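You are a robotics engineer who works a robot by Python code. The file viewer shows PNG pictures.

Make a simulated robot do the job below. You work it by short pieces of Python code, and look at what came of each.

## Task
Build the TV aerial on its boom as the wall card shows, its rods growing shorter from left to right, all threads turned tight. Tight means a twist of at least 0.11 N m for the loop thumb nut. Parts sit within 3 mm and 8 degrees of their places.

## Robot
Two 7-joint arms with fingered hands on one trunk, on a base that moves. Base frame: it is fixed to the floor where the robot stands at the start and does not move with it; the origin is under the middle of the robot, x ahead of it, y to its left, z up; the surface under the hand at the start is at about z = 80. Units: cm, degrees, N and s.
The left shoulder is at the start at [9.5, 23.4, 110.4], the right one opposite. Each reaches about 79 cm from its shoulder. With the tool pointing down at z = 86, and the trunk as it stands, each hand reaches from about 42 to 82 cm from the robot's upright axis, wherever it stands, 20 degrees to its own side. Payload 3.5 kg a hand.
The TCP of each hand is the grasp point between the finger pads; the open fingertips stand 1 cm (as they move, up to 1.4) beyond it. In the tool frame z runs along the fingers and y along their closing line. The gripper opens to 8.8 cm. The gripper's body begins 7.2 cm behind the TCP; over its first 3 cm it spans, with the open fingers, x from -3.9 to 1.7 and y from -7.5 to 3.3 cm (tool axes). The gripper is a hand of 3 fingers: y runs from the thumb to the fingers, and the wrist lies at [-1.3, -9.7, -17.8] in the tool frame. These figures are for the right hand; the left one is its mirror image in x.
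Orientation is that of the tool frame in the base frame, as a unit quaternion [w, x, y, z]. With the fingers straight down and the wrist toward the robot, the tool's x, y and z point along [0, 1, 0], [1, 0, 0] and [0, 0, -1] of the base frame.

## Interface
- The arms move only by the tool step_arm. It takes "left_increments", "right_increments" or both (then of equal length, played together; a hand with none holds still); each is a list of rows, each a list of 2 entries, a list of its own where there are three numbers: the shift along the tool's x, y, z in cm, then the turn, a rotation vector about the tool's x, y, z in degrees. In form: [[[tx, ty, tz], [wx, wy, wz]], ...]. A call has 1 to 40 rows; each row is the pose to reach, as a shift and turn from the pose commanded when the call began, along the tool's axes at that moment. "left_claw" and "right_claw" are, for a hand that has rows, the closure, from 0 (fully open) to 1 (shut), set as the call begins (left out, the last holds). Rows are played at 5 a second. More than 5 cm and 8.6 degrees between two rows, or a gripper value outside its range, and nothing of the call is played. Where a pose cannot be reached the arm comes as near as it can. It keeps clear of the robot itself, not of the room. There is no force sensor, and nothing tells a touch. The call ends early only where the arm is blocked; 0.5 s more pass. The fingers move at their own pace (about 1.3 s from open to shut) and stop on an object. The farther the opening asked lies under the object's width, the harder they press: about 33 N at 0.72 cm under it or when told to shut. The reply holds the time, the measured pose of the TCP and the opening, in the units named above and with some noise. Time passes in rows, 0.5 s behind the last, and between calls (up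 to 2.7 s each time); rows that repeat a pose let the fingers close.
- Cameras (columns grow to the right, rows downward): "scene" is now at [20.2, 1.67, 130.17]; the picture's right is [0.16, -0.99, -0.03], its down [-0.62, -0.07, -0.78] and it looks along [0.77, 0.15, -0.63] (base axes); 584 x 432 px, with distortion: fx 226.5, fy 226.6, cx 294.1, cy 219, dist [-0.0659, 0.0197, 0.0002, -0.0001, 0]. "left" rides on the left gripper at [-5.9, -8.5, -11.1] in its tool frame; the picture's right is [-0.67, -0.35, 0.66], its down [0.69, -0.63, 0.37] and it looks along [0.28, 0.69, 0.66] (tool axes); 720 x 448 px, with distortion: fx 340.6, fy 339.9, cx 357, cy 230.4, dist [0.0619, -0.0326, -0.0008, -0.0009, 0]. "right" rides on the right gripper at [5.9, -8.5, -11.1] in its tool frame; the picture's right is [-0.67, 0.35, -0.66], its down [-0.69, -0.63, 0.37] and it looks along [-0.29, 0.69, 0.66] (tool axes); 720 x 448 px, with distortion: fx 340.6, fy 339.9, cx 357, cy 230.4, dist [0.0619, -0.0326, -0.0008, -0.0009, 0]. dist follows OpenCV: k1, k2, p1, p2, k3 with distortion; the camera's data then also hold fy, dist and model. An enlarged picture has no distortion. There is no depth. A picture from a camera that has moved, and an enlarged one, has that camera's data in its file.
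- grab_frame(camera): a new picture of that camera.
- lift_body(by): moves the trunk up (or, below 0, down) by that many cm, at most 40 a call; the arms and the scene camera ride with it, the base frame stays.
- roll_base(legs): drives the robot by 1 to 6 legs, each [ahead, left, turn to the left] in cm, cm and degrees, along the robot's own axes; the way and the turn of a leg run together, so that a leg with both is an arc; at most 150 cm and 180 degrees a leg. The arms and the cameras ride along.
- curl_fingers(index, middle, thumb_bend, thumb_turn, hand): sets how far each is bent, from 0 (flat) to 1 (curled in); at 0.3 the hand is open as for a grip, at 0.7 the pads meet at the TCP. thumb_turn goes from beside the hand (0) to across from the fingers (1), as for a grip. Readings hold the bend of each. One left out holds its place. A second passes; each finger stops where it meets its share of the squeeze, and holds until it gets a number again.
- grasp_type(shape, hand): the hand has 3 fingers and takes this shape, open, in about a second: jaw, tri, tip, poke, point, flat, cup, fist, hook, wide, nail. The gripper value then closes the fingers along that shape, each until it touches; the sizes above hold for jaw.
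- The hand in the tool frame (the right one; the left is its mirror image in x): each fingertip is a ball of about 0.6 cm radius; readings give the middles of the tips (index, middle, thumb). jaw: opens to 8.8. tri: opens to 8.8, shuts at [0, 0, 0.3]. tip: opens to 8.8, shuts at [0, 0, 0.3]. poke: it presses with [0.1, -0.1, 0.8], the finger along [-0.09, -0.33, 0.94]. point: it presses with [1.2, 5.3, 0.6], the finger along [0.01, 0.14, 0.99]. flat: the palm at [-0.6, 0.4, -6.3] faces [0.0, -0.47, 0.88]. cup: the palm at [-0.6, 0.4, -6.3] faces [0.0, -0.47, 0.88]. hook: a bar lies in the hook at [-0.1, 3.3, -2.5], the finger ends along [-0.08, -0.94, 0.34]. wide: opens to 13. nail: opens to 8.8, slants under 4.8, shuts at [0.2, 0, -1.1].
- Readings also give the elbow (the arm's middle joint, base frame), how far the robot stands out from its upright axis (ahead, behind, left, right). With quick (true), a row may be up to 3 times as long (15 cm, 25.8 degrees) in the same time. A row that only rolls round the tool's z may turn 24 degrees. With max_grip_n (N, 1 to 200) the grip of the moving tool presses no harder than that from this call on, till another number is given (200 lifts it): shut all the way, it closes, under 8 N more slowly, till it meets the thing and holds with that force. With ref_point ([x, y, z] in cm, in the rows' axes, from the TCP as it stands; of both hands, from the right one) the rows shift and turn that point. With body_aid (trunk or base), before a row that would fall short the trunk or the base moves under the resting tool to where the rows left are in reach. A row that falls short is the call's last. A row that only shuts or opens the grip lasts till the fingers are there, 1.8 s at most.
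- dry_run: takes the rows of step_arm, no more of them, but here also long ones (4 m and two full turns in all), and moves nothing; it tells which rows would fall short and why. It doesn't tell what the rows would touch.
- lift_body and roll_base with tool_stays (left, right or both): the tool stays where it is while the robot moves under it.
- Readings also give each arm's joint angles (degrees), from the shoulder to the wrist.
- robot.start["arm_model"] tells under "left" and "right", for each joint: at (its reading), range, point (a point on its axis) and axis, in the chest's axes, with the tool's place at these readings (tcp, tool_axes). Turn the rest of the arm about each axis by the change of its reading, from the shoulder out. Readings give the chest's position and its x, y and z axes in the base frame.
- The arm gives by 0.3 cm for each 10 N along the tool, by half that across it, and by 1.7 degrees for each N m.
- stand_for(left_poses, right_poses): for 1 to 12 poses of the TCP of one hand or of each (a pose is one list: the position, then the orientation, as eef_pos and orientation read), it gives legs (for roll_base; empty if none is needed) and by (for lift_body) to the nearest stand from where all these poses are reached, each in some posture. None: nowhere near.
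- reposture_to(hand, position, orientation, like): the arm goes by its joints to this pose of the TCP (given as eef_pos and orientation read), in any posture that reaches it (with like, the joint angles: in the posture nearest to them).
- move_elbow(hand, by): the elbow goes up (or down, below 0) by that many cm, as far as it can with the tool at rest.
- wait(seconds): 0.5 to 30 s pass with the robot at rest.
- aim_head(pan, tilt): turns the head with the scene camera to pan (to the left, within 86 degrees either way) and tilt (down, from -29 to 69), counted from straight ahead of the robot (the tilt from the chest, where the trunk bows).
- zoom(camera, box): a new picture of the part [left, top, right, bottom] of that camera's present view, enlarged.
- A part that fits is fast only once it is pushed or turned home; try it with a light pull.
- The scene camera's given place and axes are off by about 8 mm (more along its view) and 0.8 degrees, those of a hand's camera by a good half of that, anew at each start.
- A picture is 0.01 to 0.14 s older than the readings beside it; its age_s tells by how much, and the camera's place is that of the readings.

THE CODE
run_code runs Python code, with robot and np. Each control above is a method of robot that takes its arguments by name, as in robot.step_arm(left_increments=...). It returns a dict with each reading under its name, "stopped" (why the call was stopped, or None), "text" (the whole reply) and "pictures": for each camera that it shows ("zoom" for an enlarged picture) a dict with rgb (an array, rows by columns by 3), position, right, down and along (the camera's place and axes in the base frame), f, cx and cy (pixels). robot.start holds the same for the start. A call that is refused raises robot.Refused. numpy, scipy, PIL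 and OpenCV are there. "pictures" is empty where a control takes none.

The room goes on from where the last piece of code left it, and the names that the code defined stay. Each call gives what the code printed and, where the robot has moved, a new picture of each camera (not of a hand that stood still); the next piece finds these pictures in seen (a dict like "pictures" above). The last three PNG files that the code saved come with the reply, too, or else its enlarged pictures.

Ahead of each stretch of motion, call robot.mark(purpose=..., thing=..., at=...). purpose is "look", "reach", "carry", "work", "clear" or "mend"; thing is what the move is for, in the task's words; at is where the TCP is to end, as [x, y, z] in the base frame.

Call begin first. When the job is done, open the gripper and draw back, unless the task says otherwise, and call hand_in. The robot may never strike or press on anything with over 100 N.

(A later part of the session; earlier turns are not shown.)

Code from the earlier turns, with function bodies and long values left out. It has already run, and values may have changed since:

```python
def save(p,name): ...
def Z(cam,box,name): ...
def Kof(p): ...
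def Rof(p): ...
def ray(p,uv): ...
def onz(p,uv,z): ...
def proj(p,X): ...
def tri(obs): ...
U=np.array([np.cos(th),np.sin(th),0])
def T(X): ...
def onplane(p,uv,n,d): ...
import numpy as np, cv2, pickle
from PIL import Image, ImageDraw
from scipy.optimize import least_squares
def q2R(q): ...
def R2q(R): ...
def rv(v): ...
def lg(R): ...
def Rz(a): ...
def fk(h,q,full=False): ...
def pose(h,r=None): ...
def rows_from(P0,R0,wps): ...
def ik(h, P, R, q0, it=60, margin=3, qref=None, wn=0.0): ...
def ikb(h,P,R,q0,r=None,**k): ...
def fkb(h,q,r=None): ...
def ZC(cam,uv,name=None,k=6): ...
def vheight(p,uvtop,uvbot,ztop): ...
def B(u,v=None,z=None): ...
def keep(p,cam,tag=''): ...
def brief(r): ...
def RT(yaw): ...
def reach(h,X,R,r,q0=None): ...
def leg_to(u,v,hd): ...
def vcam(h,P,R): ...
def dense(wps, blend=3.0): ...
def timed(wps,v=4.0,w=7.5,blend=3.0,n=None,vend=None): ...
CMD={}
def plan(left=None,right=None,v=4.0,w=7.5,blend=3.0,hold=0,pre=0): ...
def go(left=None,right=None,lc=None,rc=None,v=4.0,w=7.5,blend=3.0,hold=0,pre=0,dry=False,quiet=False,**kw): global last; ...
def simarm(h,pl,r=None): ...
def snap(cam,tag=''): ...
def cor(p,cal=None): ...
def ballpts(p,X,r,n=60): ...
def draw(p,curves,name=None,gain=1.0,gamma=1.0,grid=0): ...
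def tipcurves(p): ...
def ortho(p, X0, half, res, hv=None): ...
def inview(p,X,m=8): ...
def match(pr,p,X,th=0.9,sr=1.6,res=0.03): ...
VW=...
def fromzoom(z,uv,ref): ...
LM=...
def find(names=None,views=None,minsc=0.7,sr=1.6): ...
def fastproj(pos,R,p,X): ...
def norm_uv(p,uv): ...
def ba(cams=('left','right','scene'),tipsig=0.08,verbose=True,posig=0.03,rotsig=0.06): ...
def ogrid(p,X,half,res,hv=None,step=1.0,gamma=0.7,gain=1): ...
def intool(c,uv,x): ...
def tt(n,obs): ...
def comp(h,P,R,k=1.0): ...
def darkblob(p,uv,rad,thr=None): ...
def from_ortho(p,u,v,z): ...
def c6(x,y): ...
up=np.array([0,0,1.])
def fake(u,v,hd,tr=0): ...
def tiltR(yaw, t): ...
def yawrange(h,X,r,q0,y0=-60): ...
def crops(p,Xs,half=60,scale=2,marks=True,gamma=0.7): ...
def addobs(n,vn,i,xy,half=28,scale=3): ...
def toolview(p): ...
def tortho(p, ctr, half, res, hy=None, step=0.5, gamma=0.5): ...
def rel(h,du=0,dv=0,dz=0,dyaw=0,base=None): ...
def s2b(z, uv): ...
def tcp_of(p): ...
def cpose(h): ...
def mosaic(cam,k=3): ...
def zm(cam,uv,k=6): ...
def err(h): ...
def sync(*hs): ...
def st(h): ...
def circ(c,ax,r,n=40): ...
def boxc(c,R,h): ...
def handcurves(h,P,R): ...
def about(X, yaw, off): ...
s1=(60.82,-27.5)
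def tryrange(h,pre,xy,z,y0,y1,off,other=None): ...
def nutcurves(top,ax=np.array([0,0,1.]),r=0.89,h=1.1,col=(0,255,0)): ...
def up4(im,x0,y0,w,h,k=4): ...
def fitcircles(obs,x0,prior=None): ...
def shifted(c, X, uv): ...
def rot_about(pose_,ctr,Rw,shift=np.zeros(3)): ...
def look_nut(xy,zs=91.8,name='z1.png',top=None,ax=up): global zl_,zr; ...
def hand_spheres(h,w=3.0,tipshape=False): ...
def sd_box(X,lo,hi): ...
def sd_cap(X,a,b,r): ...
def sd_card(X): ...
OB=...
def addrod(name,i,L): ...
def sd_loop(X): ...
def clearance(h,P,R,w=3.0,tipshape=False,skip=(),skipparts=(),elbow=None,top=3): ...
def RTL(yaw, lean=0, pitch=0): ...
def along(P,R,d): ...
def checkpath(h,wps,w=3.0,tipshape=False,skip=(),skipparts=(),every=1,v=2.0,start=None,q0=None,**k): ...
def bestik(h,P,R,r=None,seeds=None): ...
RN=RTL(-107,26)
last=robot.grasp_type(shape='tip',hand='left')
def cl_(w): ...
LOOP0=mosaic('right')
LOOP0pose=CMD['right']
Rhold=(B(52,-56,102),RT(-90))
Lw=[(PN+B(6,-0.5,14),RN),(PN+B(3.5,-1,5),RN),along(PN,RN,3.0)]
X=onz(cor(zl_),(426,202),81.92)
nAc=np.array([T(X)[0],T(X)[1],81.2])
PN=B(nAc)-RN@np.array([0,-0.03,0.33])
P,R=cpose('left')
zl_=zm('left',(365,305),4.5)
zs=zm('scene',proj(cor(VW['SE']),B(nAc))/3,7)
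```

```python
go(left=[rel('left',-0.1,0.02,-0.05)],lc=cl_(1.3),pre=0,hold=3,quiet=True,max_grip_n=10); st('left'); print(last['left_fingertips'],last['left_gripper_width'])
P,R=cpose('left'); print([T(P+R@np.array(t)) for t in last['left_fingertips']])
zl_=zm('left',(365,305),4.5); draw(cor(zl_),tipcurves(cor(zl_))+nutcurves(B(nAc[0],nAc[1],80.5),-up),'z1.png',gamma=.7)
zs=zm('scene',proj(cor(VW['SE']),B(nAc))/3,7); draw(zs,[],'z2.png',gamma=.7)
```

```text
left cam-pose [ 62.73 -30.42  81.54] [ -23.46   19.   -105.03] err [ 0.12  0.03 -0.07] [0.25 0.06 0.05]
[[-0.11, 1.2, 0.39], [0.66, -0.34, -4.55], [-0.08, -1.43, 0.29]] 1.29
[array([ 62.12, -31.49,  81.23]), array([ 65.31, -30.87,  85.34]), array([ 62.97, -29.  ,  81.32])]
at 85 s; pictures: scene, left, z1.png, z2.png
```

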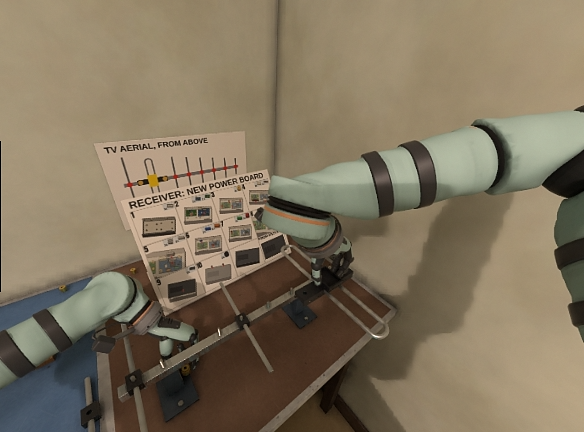

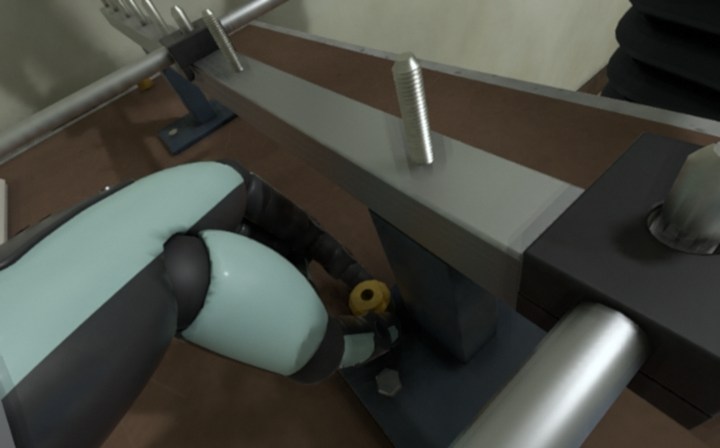

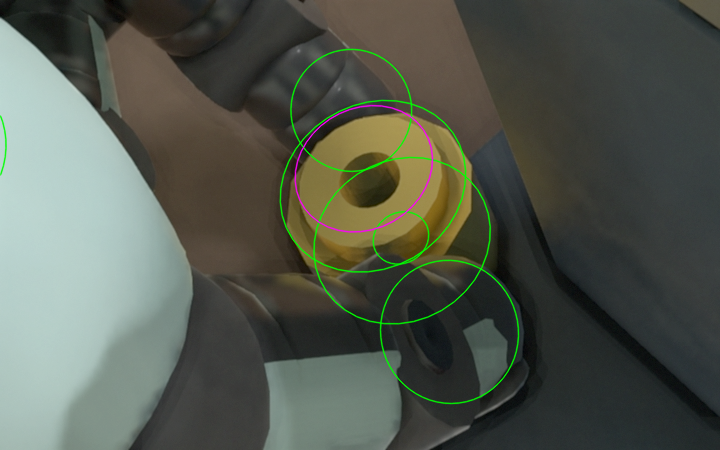

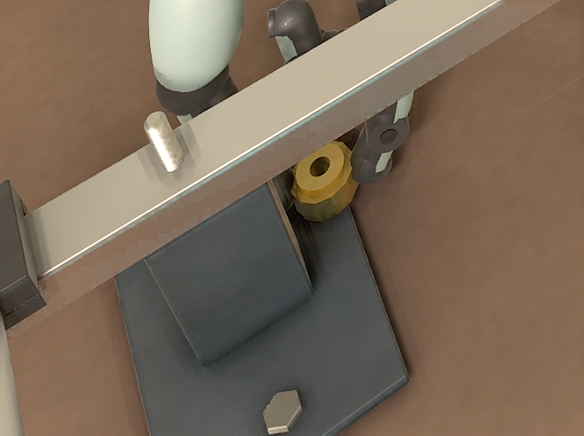

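```python
OB.update({'lid':lambda X:sd_box(X,(57.8,-4.8,80),(64,1.5,81.5)),'capA':lambda X:sd_cap(X,(59.3,5.3,80),(59.3,5.3,80.6),0.9),'rodc':lambda X:sd_box(X,(58,-16,80),(72.2,-13.5,81.6)),
 'wood':lambda X:sd_box(X,(80,-9,80),(83.5,2.5,82.5)),'chassis':lambda X:sd_box(X,(46.5,11,80),(66.7,38,84.2)),'conn':lambda X:sd_box(X,(71,16,80),(74,27,81.8)),'rodb':lambda X:sd_box(X,(45.5,-16,80),(51.5,3,81.6)),
 'misc':lambda X:sd_box(X,(77,7,80),(88,23,83))})
for site,yaw in [((72,2),0),((72,2),-30),((71,0),-45),((70,0),-60),((69,2),-70)]:
    print(site,yaw); q=None
    for lean in (26,0,-50,45):
        R=RTL(yaw,lean); P=B(*site,80.9)-R@np.array([0,0,0.33]); b=bestik('left',P,R)
        print('   ',lean,b,clearance('left',P,R,3,True,skip=('loop',),skipparts=('thumbtip','indextip'),elbow=b[2] if b else None,top=2))
```

```text
(72, 2) 0
    26 (28, array([ -7.,  79.,   2., 116.,  70., -43.,  70.]), array([ 40.,  28., 103.])) [(1.34, 'table', 'index'), (2.21, 'misc', 'middle')]
    0 (21, array([ 16.,  87., -21., 123.,  61., -73.,  93.]), array([ 46.,  26., 106.])) [(1.43, 'table', 'index'), (3.63, 'misc', 'middle')]
    -50 (27, array([  97.,   66., -119.,  117.,   82., -119.,  128.]), array([ 60.,   9., 114.])) [(0.9, 'table', 'index'), (1.12, 'rodc', 'camera')]
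    45 (36, array([-11.,  67.,   8., 108.,  98., -34.,  39.]), array([37., 27., 98.])) [(1.1, 'chassis', 'flange'), (1.13, 'table', 'index')]
(72, 2) -30
    26 (44, array([  3.,  73.,   1., 100., 116., -58.,  12.]), array([ 42.,  26., 100.])) [(1.34, 'table', 'index'), (3.12, 'misc', 'middle')]
    0 (28, array([  5.,  84.,  -8., 116.,  76., -52.,  39.]), array([ 43.,  27., 105.])) [(1.43, 'table', 'index'), (4.32, 'wood', 'middle')]
    -50 (14, array([  34.,   77.,  -50.,  130.,   37., -106.,   75.]), array([ 50.,  22., 102.])) [(0.62, 'lid', 'camera'), (0.9, 'table', 'index')]
    45 (27, array([  7.,  65.,   2.,  86., 137., -71.,   6.]), array([43., 24., 96.])) [(1.13, 'table', 'index'), (1.19, 'misc', 'middle')]
(71, 0) -45
    26 (39, array([ 11.,  71.,  -3.,  96., 125., -70.,   2.]), array([44., 25., 99.])) [(1.34, 'table', 'index'), (4.2, 'wood', 'middle')]
    0 (30, array([  7.,  80.,  -7., 114.,  89., -54.,  17.]), array([ 44.,  26., 103.])) [(1.43, 'table', 'index'), (4.27, 'lid', 'thumb')]
    -50 (10, array([ 24.,  79., -43., 134.,  24., -88.,  60.]), array([ 47.,  24., 102.])) [(0.9, 'table', 'index'), (1.92, 'lid', 'camera')]
    45 (19, array([ 18.,  65.,  -5.,  80., 145., -85.,   1.]), array([46., 23., 96.])) [(1.13, 'table', 'index'), (2.09, 'misc', 'palm')]
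(70, 0) -60
    26 (29, array([ 18.,  70.,  -8.,  90., 135., -83.,  -8.]), array([46., 23., 98.])) [(1.34, 'table', 'index'), (4.78, 'lid', 'thumb')]
    0 (33, array([  7.,  77.,  -4., 111., 104., -60.,  -6.]), array([ 43.,  26., 102.])) [(1.43, 'table', 'index'), (4.0, 'lid', 'thumb')]
    -50 (9, array([  5.,  82., -26., 135.,  13., -63.,  42.]), array([ 43.,  27., 103.])) [(0.9, 'table', 'index'), (1.19, 'rodb', 'camera')]
    45 (10, array([  27.,   65.,  -14.,   72.,  154., -101.,   -3.]), array([49., 21., 97.])) [(1.13, 'table', 'index'), (2.16, 'misc', 'palm')]
(69, 2) -70
    26 (21, array([ 21.,  71., -10.,  85., 143., -93., -15.]), array([47., 23., 99.])) [(1.34, 'table', 'index'), (4.75, 'chassis', 'thenar')]
    0 (37, array([  3.,  77.,   1., 107., 116., -66., -22.]), array([ 43.,  27., 101.])) [(1.43, 'table', 'index'), (4.52, 'lid', 'thumb')]
    -50 (11, array([-15.,  80.,  -6., 133.,  11., -40.,  23.]), array([ 38.,  29., 104.])) [(0.9, 'table', 'index'), (1.8, 'lid', 'index')]
    45 (5, array([  31.,   64.,  -14.,   66.,  159., -118.,   -2.]), array([50., 20., 97.])) [(1.13, 'table', 'index'), (2.04, 'misc', 'palm')]
at 85 s; pictures: none, as the robot has not moved
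```

```python
site=np.array([74.0,0.0]); yF=-35
PIN=np.array([-0.05,-0.12,0.33])
def pinch(z,lean,xy=None,yaw=None):
    R=RTL(yF if yaw is None else yaw,lean); return (B(*(site if xy is None else xy),z)-R@PIN,R)
Lw=[along(*CMD['left'],3.0),(PN+B(3.5,-1,5),RN),(PN+B(6,-0.5,14),RN),(B(70,-12,97),RTL(-75,0)),pinch(87,-45),pinch(82.3,-50)]
checkpath('left',Lw,1.8,True,skip=('loop',))
go(left=Lw,dry=True)
robot.mark(purpose='mend',thing='loop thumb nut, turning it over',at=[float(v) for v in pinch(81,-50)[0]])
go(left=Lw,v=3.2,blend=2,hold=1,quiet=True); st('left'); print(last['left_fingertips'],last['stopped'],last['left_joint angles'])
zl_=zm('left',(365,305),4.5); draw(cor(zl_),tipcurves(cor(zl_)),'z1.png',gamma=.7)
```

```text
left end q [  47.   80.  -62.  129.   38. -100.   74.] elbow [ 52.  21. 105.] [(0.78, 'boom', 'index', 0), (0.79, 'footL', 'thumbtip', 0), (0.84, 'postL', 'thumbtip', 0), (1.15, 'boltL', 'thumbtip', 0), (1.2, 'rod1', 'wrist', 0), (1.24, 'table', 'thumbtip', 0), (2.05, 'lid', 'camera', 32)]
rows 20 every row is in reach
left fingertips at the last pose, as now bent (base frame): [[72.8, 18.8, 82.0], [70.2, 16.2, 85.9], [70.3, 19.6, 82.1]]
left cam-pose [74.15 -0.14 82.23] [ 50.47  -2.31 -32.61] err [ 0.18  0.11 -0.32] [-0.25 -0.07  0.08]
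[[0.02, 1.24, 0.31], [0.66, -0.34, -4.55], [-0.01, -1.35, 0.18]] None [44.8, 80.0, -58.8, 128.9, 37.4, -99.6, 73.2]
at 90 s; pictures: scene, left, z1.png
```

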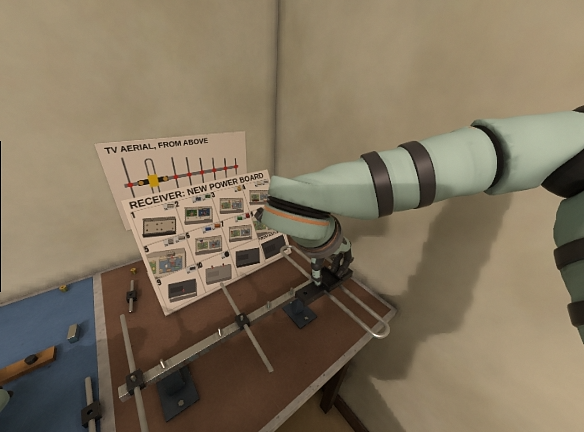

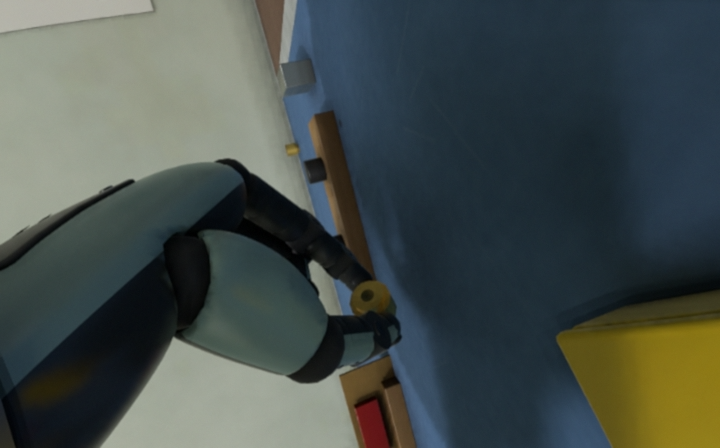

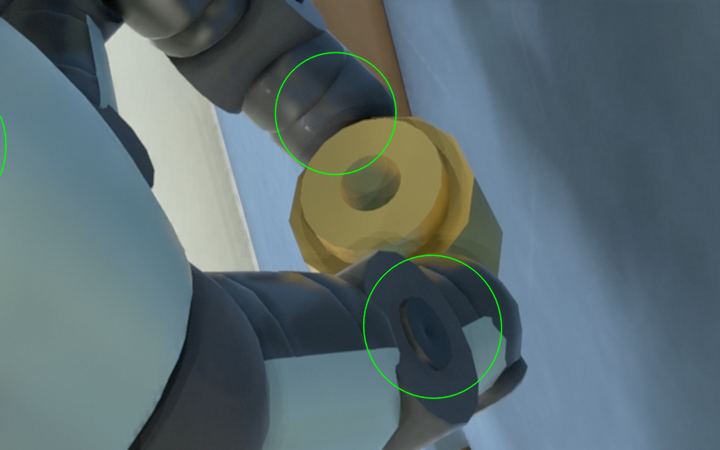

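```python
Rw=[(B(60,-36,98),RT(-90)),(LOOP0pose[0]+B(0.1,-0.05,3.0),LOOP0pose[1])]
go(left=[rel('left',0,0,-0.93)],right=Rw,v=3,hold=1,quiet=True); st('left'); st('right')
go(left=[CMD['left']],lc=cl_(2.8),hold=1,quiet=True); print(last['left_fingertips'])
zl_=zm('left',(365,305),4.5); draw(cor(zl_),tipcurves(cor(zl_)),'z1.png',gamma=.7,grid=50)
LOOP1=mosaic('right')
a=tortho(LOOP0,(0,0,1.7),13.5,0.02,3,step=1,gamma=.7); b=tortho(LOOP1,(0,0,1.7),13.5,0.02,3,step=1,gamma=.7)
Image.fromarray(np.vstack([a,b])).save('z2.png')
zs=zm('scene',proj(cor(VW['SE']),B(61,-32.7,91))/3,4.5); draw(zs,[],'z3.png',gamma=.6,grid=50)
```

```text
left cam-pose [74.15 -0.28 81.41] [ 50.57  -2.17 -32.53] err [ 0.18 -0.03 -0.21] [-0.12 -0.    0.19]
right cam-pose [ 60.92 -32.79  93.95] [  0.06   0.18 -89.95] err [ 0.1   0.03 -0.15] [0.15 0.08 0.05]
[[-0.04, 1.95, 0.31], [0.76, -0.38, -3.91], [-0.02, -2.09, 0.28]]
at 95 s; pictures: scene, right, left, z1.png, z2.png, z3.png
```

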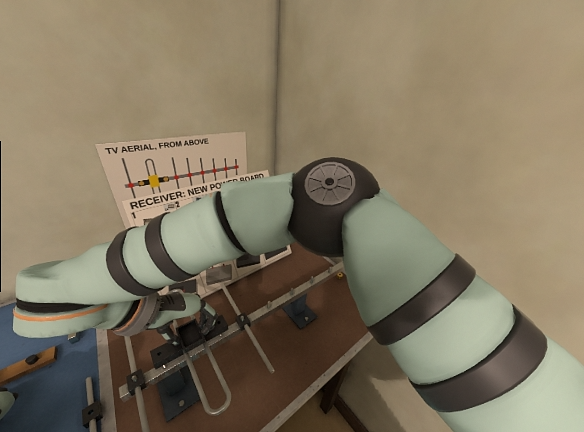

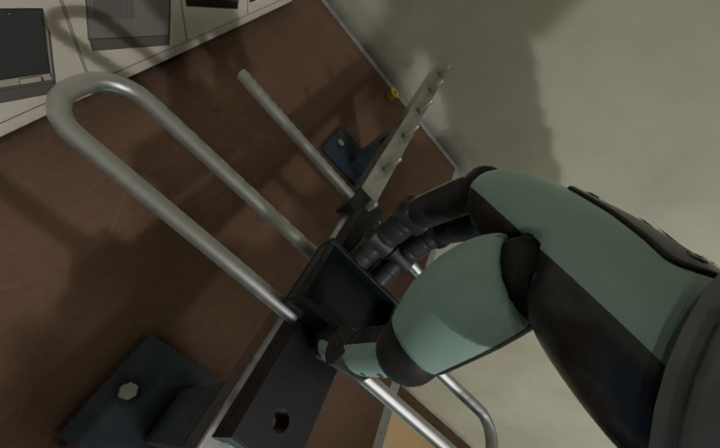

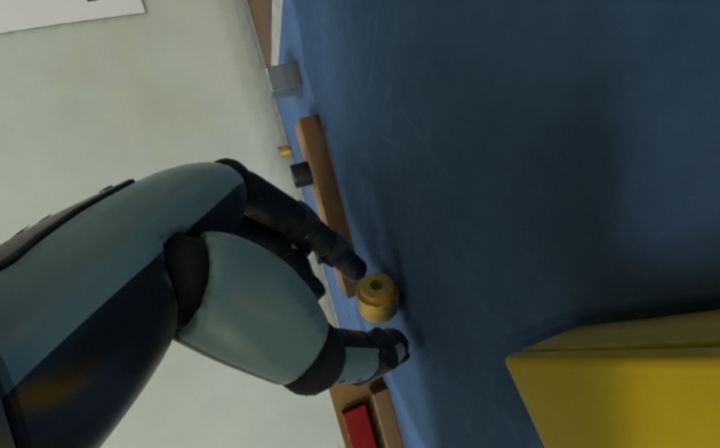

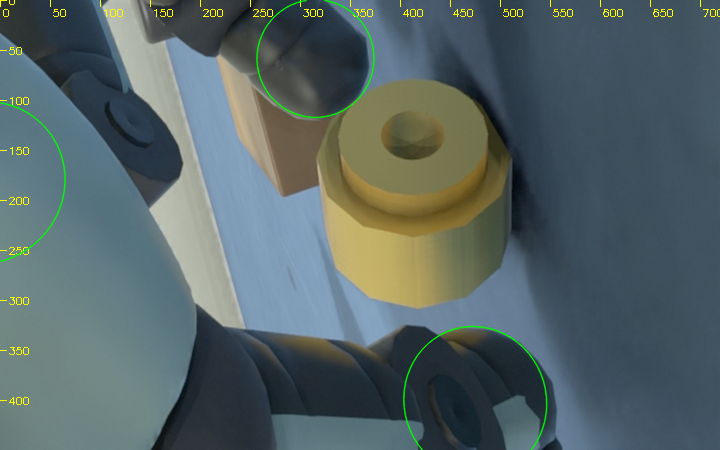

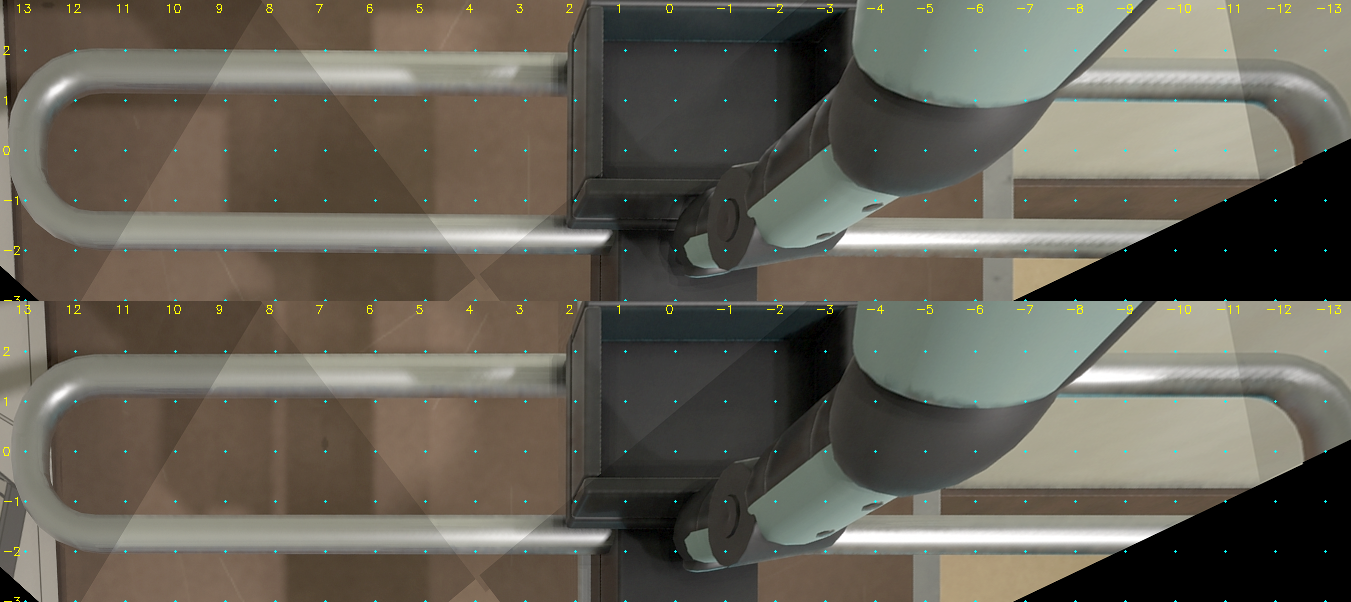

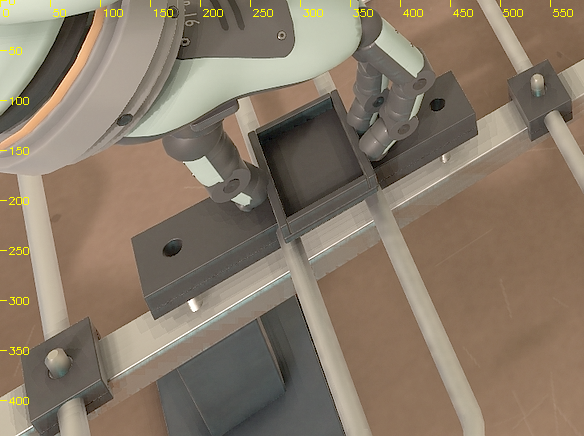

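```python
c=cor(zs); print('holes',T(onz(c,(172,247),92.75)),T(onz(c,(437,104),92.75)),'s0',T(onz(c,(53.5,354),90.87)),'s3',T(onz(c,(538,78),90.87)))
zq=zm('right',(282,420),6); Image.fromarray(ogrid(cor(zq),B(60.83,-27.5,92.75),1.5,0.008,step=.5,gamma=.5)).save('z1.png')
def fitcyl(obs,top0,ax0,extra=(),prior=None):
    k=np.cross(up,ax0); R0=rv(k/np.linalg.norm(k)*np.degrees(np.arccos(np.clip(ax0[2],-1,1)))) if np.linalg.norm(k)>1e-6 else np.eye(3)
    pre=[(c,[ray(c,p) for p in pts],d,r) for c,pts,d,r in obs]
    def un(x): return x[:3],R0@rv([x[3],x[4],0])@up
    def res(x):
        top,ax=un(x); out=[]
        for c,rays,d,r in pre:
            ctr=top-ax*d
            for o,v in rays:
                X=o+v*((ctr-o)@ax)/(v@ax); e=X-ctr; n=e/np.linalg.norm(e); t=np.cross(ax,n); m=np.cross(v,t); m/=np.linalg.norm(m)
                out.append((np.linalg.norm(e)-r)*abs(n@m))
        return np.r_[out,prior(top,ax) if prior else []]
    s=least_squares(res,np.r_[top0,0,0],x_scale=[.1,.1,.1,3,3]); return (*un(s.x),res(s.x))
cl=cor(zl_); xh=RT(yF)[:,0]
obs=[(cl,[(412,79),(360,96),(338,138),(362,180),(412,195),(465,178),(488,138),(465,95)],0,0.66),(cl,[(412,110),(381,135),(412,160),(444,135)],0,0.28),
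 (cl,[(317,160),(328,197),(365,227),(415,236),(466,223),(500,192),(512,157)],0.28,0.89),(cl,[(335,266),(368,297),(418,308),(465,298),(498,267)],1.41,0.89)]
top,ax,r_=fitcyl(obs,B(*site,80.87)-0.85*xh,-xh,prior=lambda t,a:[(t[2]-80.87)*0.5,a[2]*2])
ctr=top-0.845*ax; print(T(top),T(ax),r_.round(2),'ctr',T(ctr),'axis yaw',np.degrees(np.arctan2(*T(-ax)[[1,0]]))-90)
```

```text
holes [ 60.99 -27.61  92.75] [ 60.84 -38.03  92.75] s0 [ 60.73 -23.29  90.87] s3 [ 60.65 -42.77  90.87]
[73.74 -0.9  80.9 ] [-0.55 -0.84  0.  ] [-0.    0.01  0.01  0.   -0.    0.    0.02  0.    0.    0.    0.    0.   -0.01  0.    0.01 -0.   -0.01 -0.01  0.   -0.    0.   -0.    0.01 -0.01
  0.01  0.  ] ctr [74.2  -0.19 80.9 ] axis yaw -33.042236550837856
at 95 s; pictures: z1.png
```

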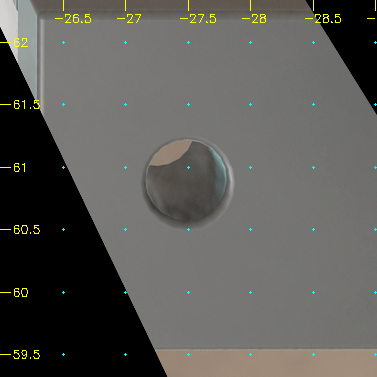

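```python
site=T(ctr)[:2]; yF=-33; PIN=np.array([0,-0.08,0.3])
eL=B(0.1,0,-0.2)
Lw=[(pinch(80.95,l)[0]-eL,pinch(80.95,l)[1]) for l in (-40,-20,0,20,45)]
checkpath('left',Lw,2.8,True,skip=('loop',))
go(left=Lw,right=[rel('right',-0.12,0.03,-0.4,0.25),rel('right',-0.12,0.03,-1.5,0.25)],blend=0.3,hold=1,quiet=True); st('left'); st('right'); print(last['left_fingertips'],last['stopped'],last['left_joint angles'])
P,R=cpose('left'); print([T(P+R@np.array(t)) for t in last['left_fingertips']])
zl_=zm('left',(365,305),4.5); draw(cor(zl_),tipcurves(cor(zl_))+nutcurves(top-1.41*ax,-ax),'z1.png',gamma=.7,grid=50)
zs=zm('scene',proj(cor(VW['SE']),B(61,-32.7,91))/3,4.5); draw(zs,[],'z3.png',gamma=.6,grid=50)
```

```text
left end q [ 25.  81. -33.  82. 161. -56. -14.] elbow [ 48.  24. 103.] [(0.49, 'table', 'indextip', 3), (0.6, 'wood', 'middle', 21), (1.41, 'lid', 'camera', 0), (1.94, 'misc', 'palm', 21)]
left cam-pose [74.41 -0.06 81.11] [-45.82   1.04 -31.32] err [ 0.12 -0.01 -0.25] [-0.27 -0.09 -0.  ]
right cam-pose [ 60.91 -32.79  92.56] [  0.12   0.1  -89.87] err [ 0.21 -0.   -0.04] [ 0.14 -0.01 -0.12]
[[-0.04, 1.95, 0.31], [0.76, -0.38, -3.91], [-0.02, -2.09, 0.28]] None [25.1, 82.3, -33.3, 82.4, 162.6, -55.9, -15.7]
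[array([75.91, -1.34, 80.92]), array([75.89,  2.92, 83.32]), array([72.54,  0.89, 80.92])]
at 98 s; pictures: scene, right, left, z1.png, z3.png
```

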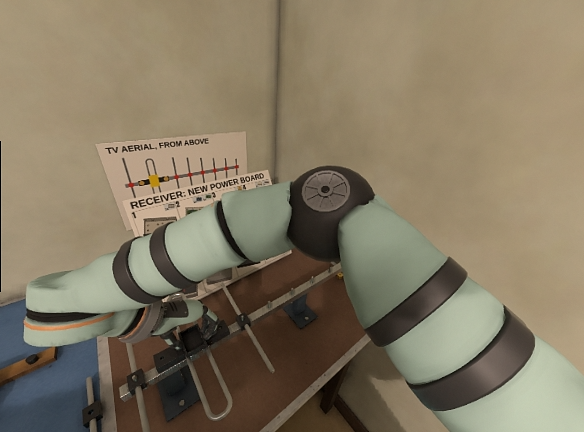

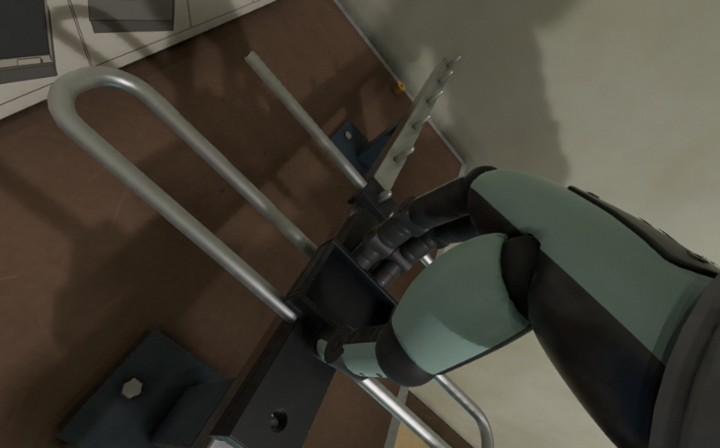

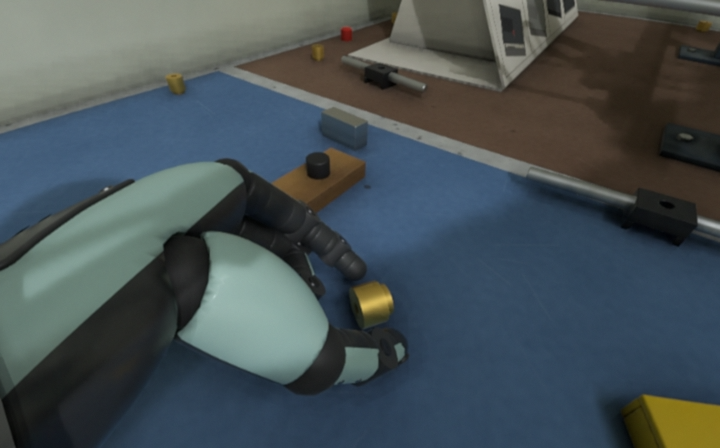

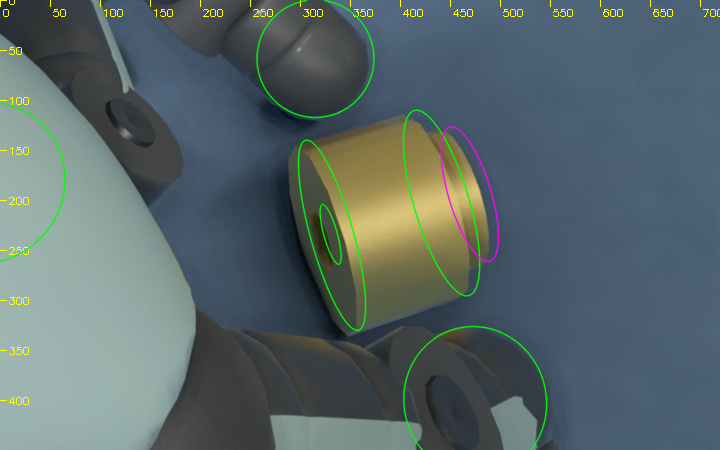

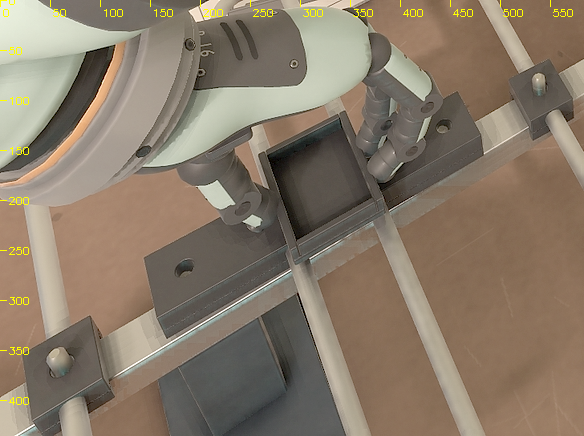

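```python
go(left=[(CMD['left'][0]+0.06*RT(yF)[:,0],CMD['left'][1])],right=[rel('right',0,0,-1.68)],lc=cl_(1.3),v=0.7,hold=1,quiet=True,max_grip_n=22); st('right'); st('left'); print(last['left_fingertips'])
P,R=cpose('left'); site=T(P+R@PIN)[:2]; print(site)
zl_=zm('left',(365,305),4.5); draw(cor(zl_),tipcurves(cor(zl_)),'z1.png',gamma=.7,grid=50)
```

```text
right cam-pose [ 60.79 -32.91  91.09] [  0.12   0.07 -89.88] err [ 0.09 -0.12  0.17] [ 0.12 -0.03 -0.13]
left cam-pose [74.47 -0.   81.13] [-45.65   1.06 -31.31] err [ 0.15  0.   -0.23] [-0.1  -0.12  0.  ]
[[-0.07, 1.2, 0.33], [0.66, -0.36, -4.5], [0.04, -1.25, 0.15]]
[74.29 -0.14]
at 100 s; pictures: scene, right, left, z1.png
```

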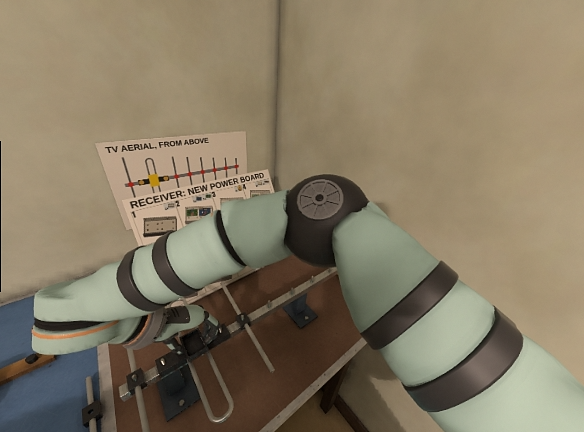

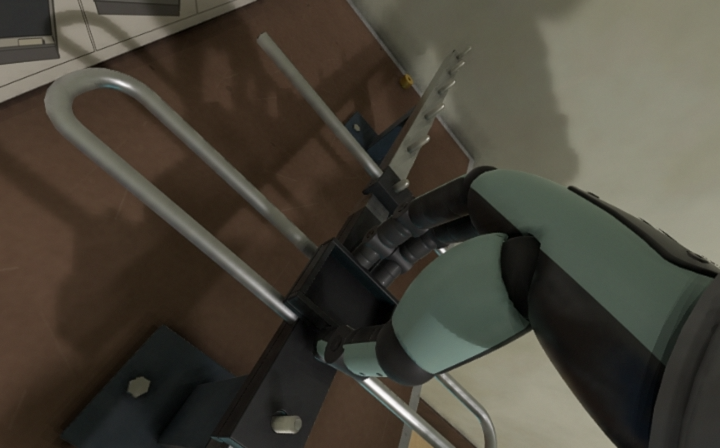

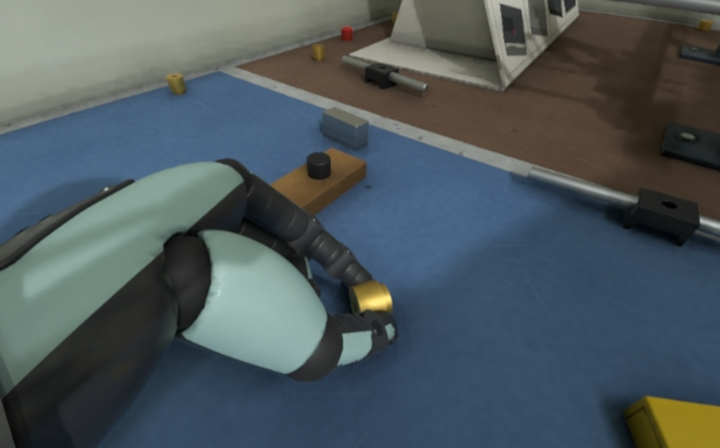

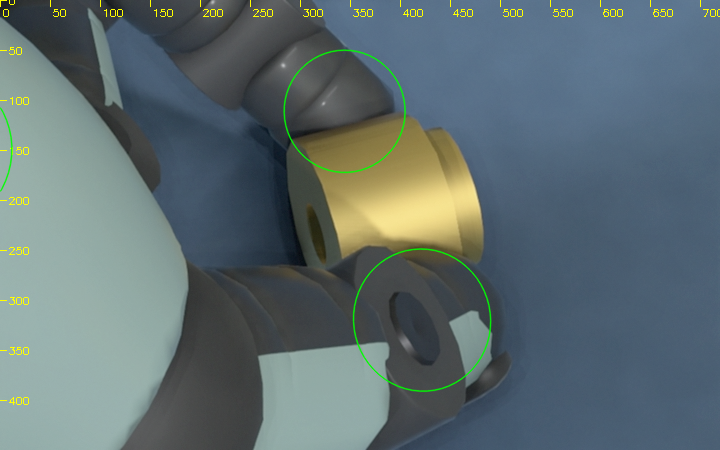

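```python
Image.fromarray(np.hstack([ogrid(cor(VW['RE']),B(63,-78,80.0),7,0.025,7,step=1),ogrid(cor(VW['RE']),B(63,-78,81.4),7,0.025,7,step=1)])).save('z1.png')
zq=zm('right',(405,80),6); print(T(onz(cor(VW['RE']),LM['nutB'][1],81.4)))
Image.fromarray(np.hstack([ogrid(cor(zq),B(63,-78,81.4),7,0.025,7,step=1),ogrid(cor(VW['SE']),B(63,-78,81.4),7,0.025,7,step=1)])).save('z2.png')
for uv in [(276.5,20),(276,80),(275.5,120)]: print('corner',T(onplane(cor(VW['SE']),(uv[0]*3,uv[1]*3),U,107.3)))
```

```text
[ 62.9  -77.36  81.4 ]
corner [107.3  -82.15 147.77]
corner [107.3  -82.44 132.32]
corner [107.3  -82.6  119.81]
at 100 s; pictures: z1.png, z2.png
```

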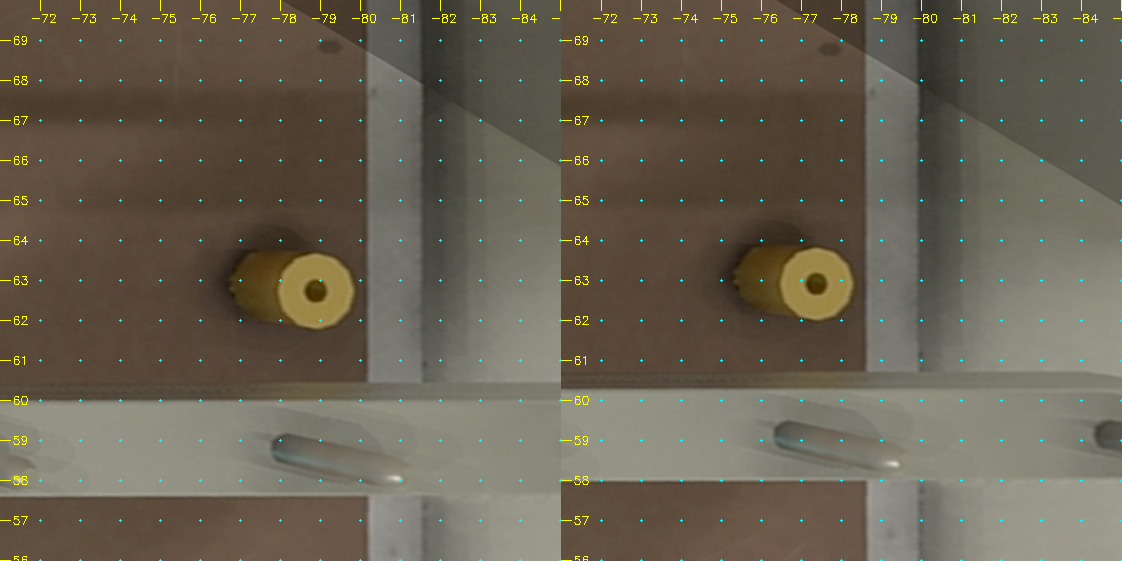

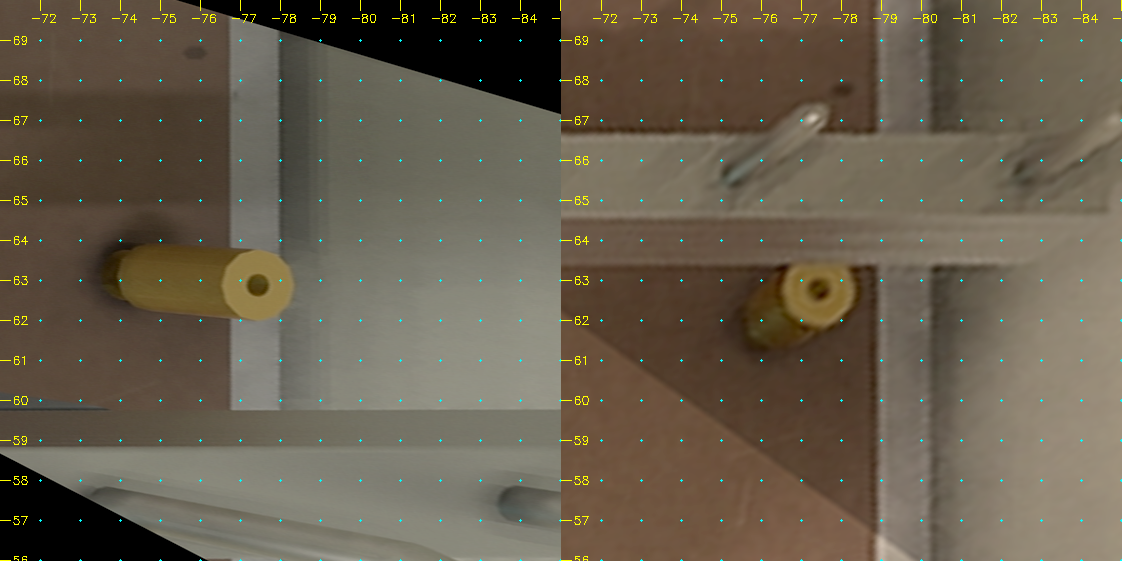

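```python
OB['rightwall']=lambda X:X[:,1]+82.2
def pinE(z,l): p=pinch(z,l); return (p[0]-B(0.14,0,-0.22),p[1])
Lw=[pinE(81.5,42),pinE(81.5,20),pinE(81.5,0),pinE(81.5,-20),pinE(81.45,-45),pinE(80.92,-45)]
go(right=[CMD['right']],rc=cl_(4.8),quiet=True)
Rwatch=(B(53,-53,99),RT(22))
Rw=[rel('right',0,0,4),(B(57,-45,99),RT(-40)),Rwatch]
checkpath('right',Rw,4.8)
go(left=Lw,right=Rw,blend=0.4,hold=1,quiet=True); st('left'); print(last['left_fingertips'],last['stopped'])
P,R=cpose('left'); print(T(P+R@PIN))
zl_=zm('left',(365,305),4.5); draw(cor(zl_),tipcurves(cor(zl_))+nutcurves(B(*T(P+R@PIN)[:2],81.41)),'z1.png',gamma=.7,grid=50)
```

```text
right end q [ 123.   90. -105.  128. -100.   48. -168.] elbow [ 21. -73. 123.] [(0.5, 'loop', 'thumbtip', 0), (1.1, 'studs', 'indextip', 0), (1.66, 'boom', 'indextip', 0)]
left cam-pose [74.04 -0.3  81.19] [ 45.6   -1.25 -31.17] err [-0.06  0.06 -0.16] [-0.01 -0.08  0.06]
[[-0.01, 1.24, 0.26], [0.66, -0.25, -4.27], [0.04, -1.25, 0.15]] None
[74.09 -0.08 80.98]
at 106 s; pictures: scene, right, left, z1.png
```

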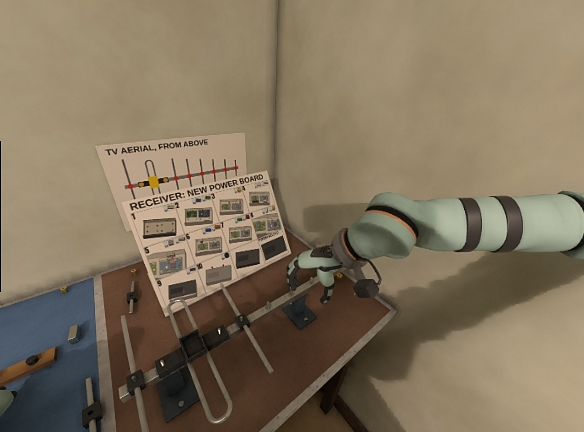

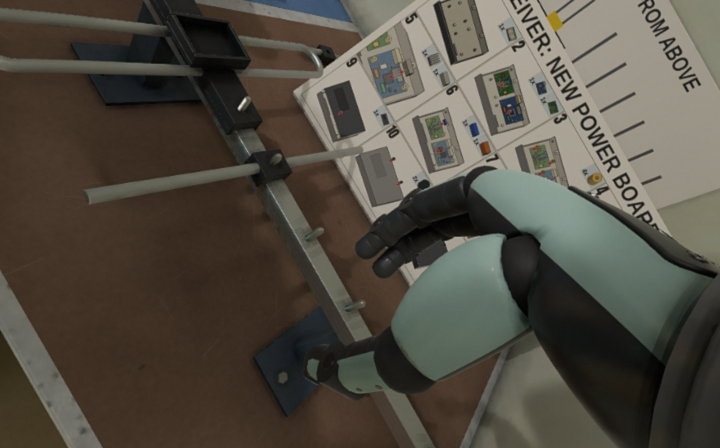

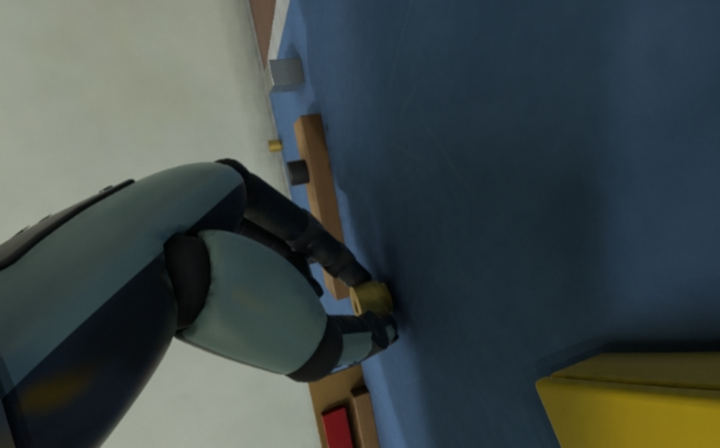

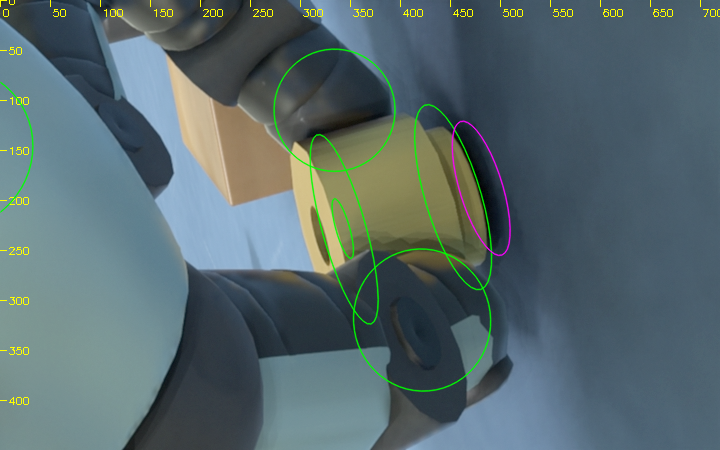

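```python
print(T(last['right_elbow']),last['right_joint angles'],last['stands out'])
go(left=[rel('left',0,0,-0.17)],quiet=True)
site=np.array([74.09,-0.08])
go(left=[pinE(80.92,-25),pinE(80.92,0)],lc=cl_(2.8),pre=3,blend=0.3,hold=1,quiet=True); st('left')
P,R=cpose('left'); print([T(P+R@np.array(t)) for t in last['left_fingertips']])
zl_=zm('left',(365,305),5); Image.fromarray(tortho(zl_,(0,0,T(P)[2]-81.41),1.6,0.006,1.6,gamma=.7,step=.25)).save('z1.png')
```

```text
[ 20.65 -73.35 122.34] [119.5, 89.8, -100.8, 128.8, -101.1, 49.7, -168.0] [51.5, 26.3, 58.1, 55.6]
left cam-pose [73.88 -0.09 81.19] [  0.15   0.   -32.81] err [-0.13  0.04 -0.25] [ 0.14 -0.04  0.19]
[array([75.62, -1.15, 80.81]), array([73.93,  0.78, 85.13]), array([72.17,  1.13, 80.89])]
at 111 s; pictures: scene, left, z1.png
```

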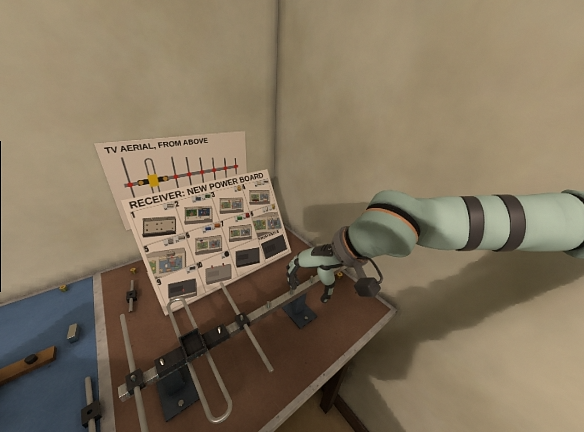

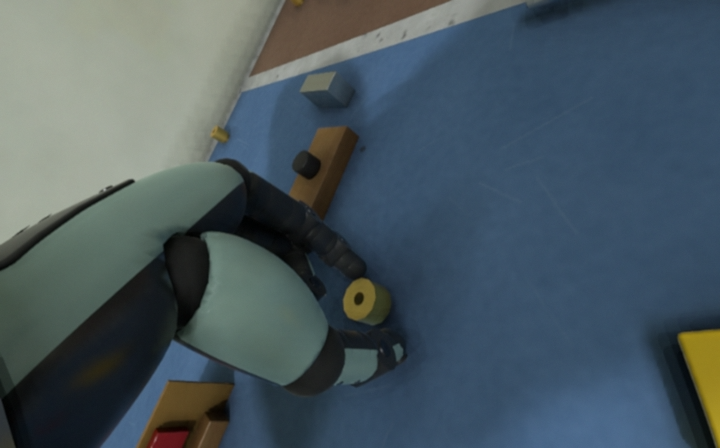

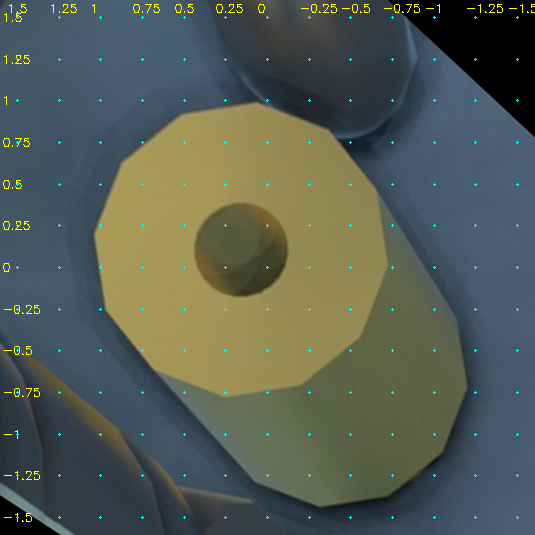

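```python
P,R=zl_['tcp']; Xn=P+R@np.array([0.15,0.11,0]); R2=Rz(9)@CMD['left'][1]
tgt=CMD['left'][0]+(Xn-R2@np.array([0,-0.07,0])-P); tgt[2]=CMD['left'][0][2]
go(left=[(tgt,R2)],quiet=True)
go(left=[CMD['left']],lc=cl_(1.3),quiet=True); st('left'); print(last['left_fingertips'])
zl_=zm('left',(365,305),5); zt=T(zl_['tcp'][0])[2]-81.41; print(zt); Image.fromarray(tortho(zl_,(0,0,zt),1.6,0.006,1.6,gamma=.7,step=.25)).save('z1.png')
NUT=np.array([0,-0.07,zt])
for y0 in (20,0): tryrange('left',[rel('left',0,0,12),about((62,-20,97),-10,NUT)],s1,92,y0,-170,NUT)
```

```text
left cam-pose [74.28 -0.09 81.25] [  0.06   0.18 -23.94] err [ 0.03  0.   -0.19] [0.09 0.16 0.06]
[[-0.05, 1.12, 0.38], [0.71, -0.33, -4.62], [0.0, -1.45, 0.15]]
-0.15827004027786984
20 -170 2 ['every row is in reach']
0 -170 2 ['every row is in reach']
at 114 s; pictures: scene, left, z1.png
```

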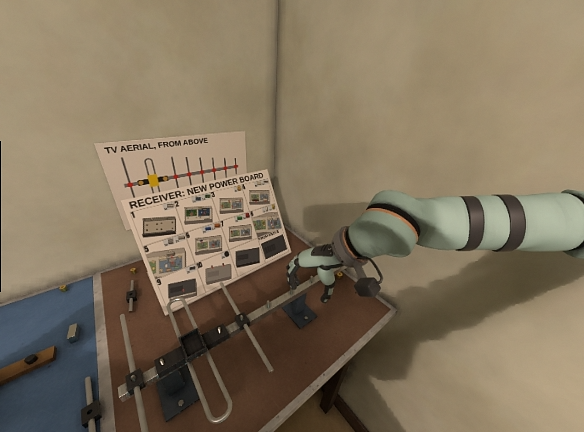

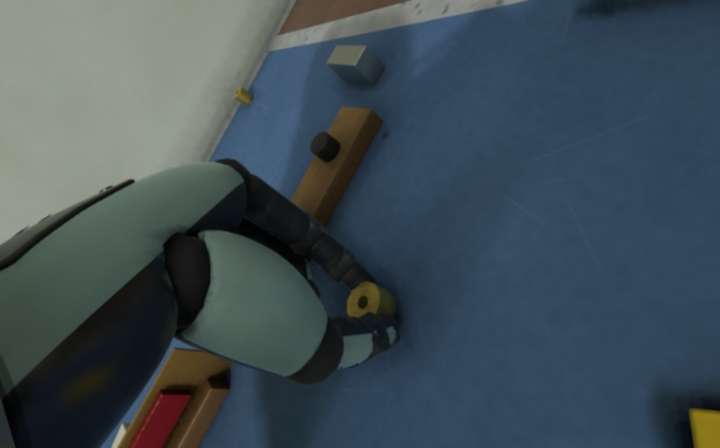

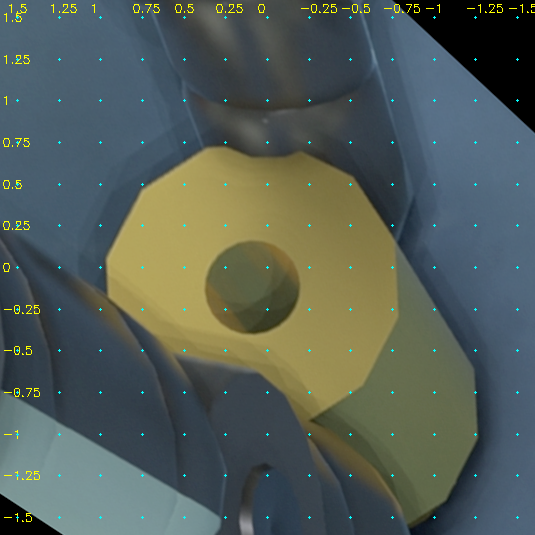

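```python
NUT=np.array([0.08,-0.12,-0.16])
robot.mark(purpose='carry',thing='loop thumb nut',at=[float(v) for v in about((*s1,92.3),10,NUT)[0]])
Lw=[rel('left',0,0,6),about((66,-16,96),-10,NUT),about((*s1,95.5),10,NUT),about((*s1,93.2),10,NUT)]
checkpath('left',Lw,1.8,True)
go(left=Lw,hold=1,quiet=True); st('left'); print(last['left_fingertips'],last['stopped'])
zl_=zm('left',(378,312),5); zt=T(zl_['tcp'][0])[2]-NUT[2]; print(zt)
Image.fromarray(np.hstack([ogrid(cor(zl_),B(*s1,zt),1.3,0.005,step=.25),ogrid(cor(zl_),B(*s1,89.88),1.3,0.005,step=.25,gamma=.55)])).save('z1.png')
draw(zl_,[],'z2.png',gamma=.7)
zs=zm('scene',proj(cor(VW['SE']),B(*s1,91.8))/3,7); draw(zs,[],'z3.png',gamma=.7,grid=50)
```

```text
left end q [ 117.   47.  -95.  125.  109. -112.  169.] elbow [ 61.  -3. 121.] [(1.07, 'table', 'indextip', 0), (1.48, 'studs', 'thumbtip', 21), (2.25, 'loop', 'indextip', 21), (2.87, 'wood', 'middle', 0)]
left cam-pose [ 61.02 -27.53  92.88] [-0.22 -0.04 10.01] err [ 0.07  0.03 -0.16] [-0.21 -0.06  0.01]
[[-0.05, 1.12, 0.38], [0.71, -0.27, -4.43], [0.0, -1.41, 0.24]] None
93.04217281607332
at 117 s; pictures: scene, left, z1.png, z2.png, z3.png
```

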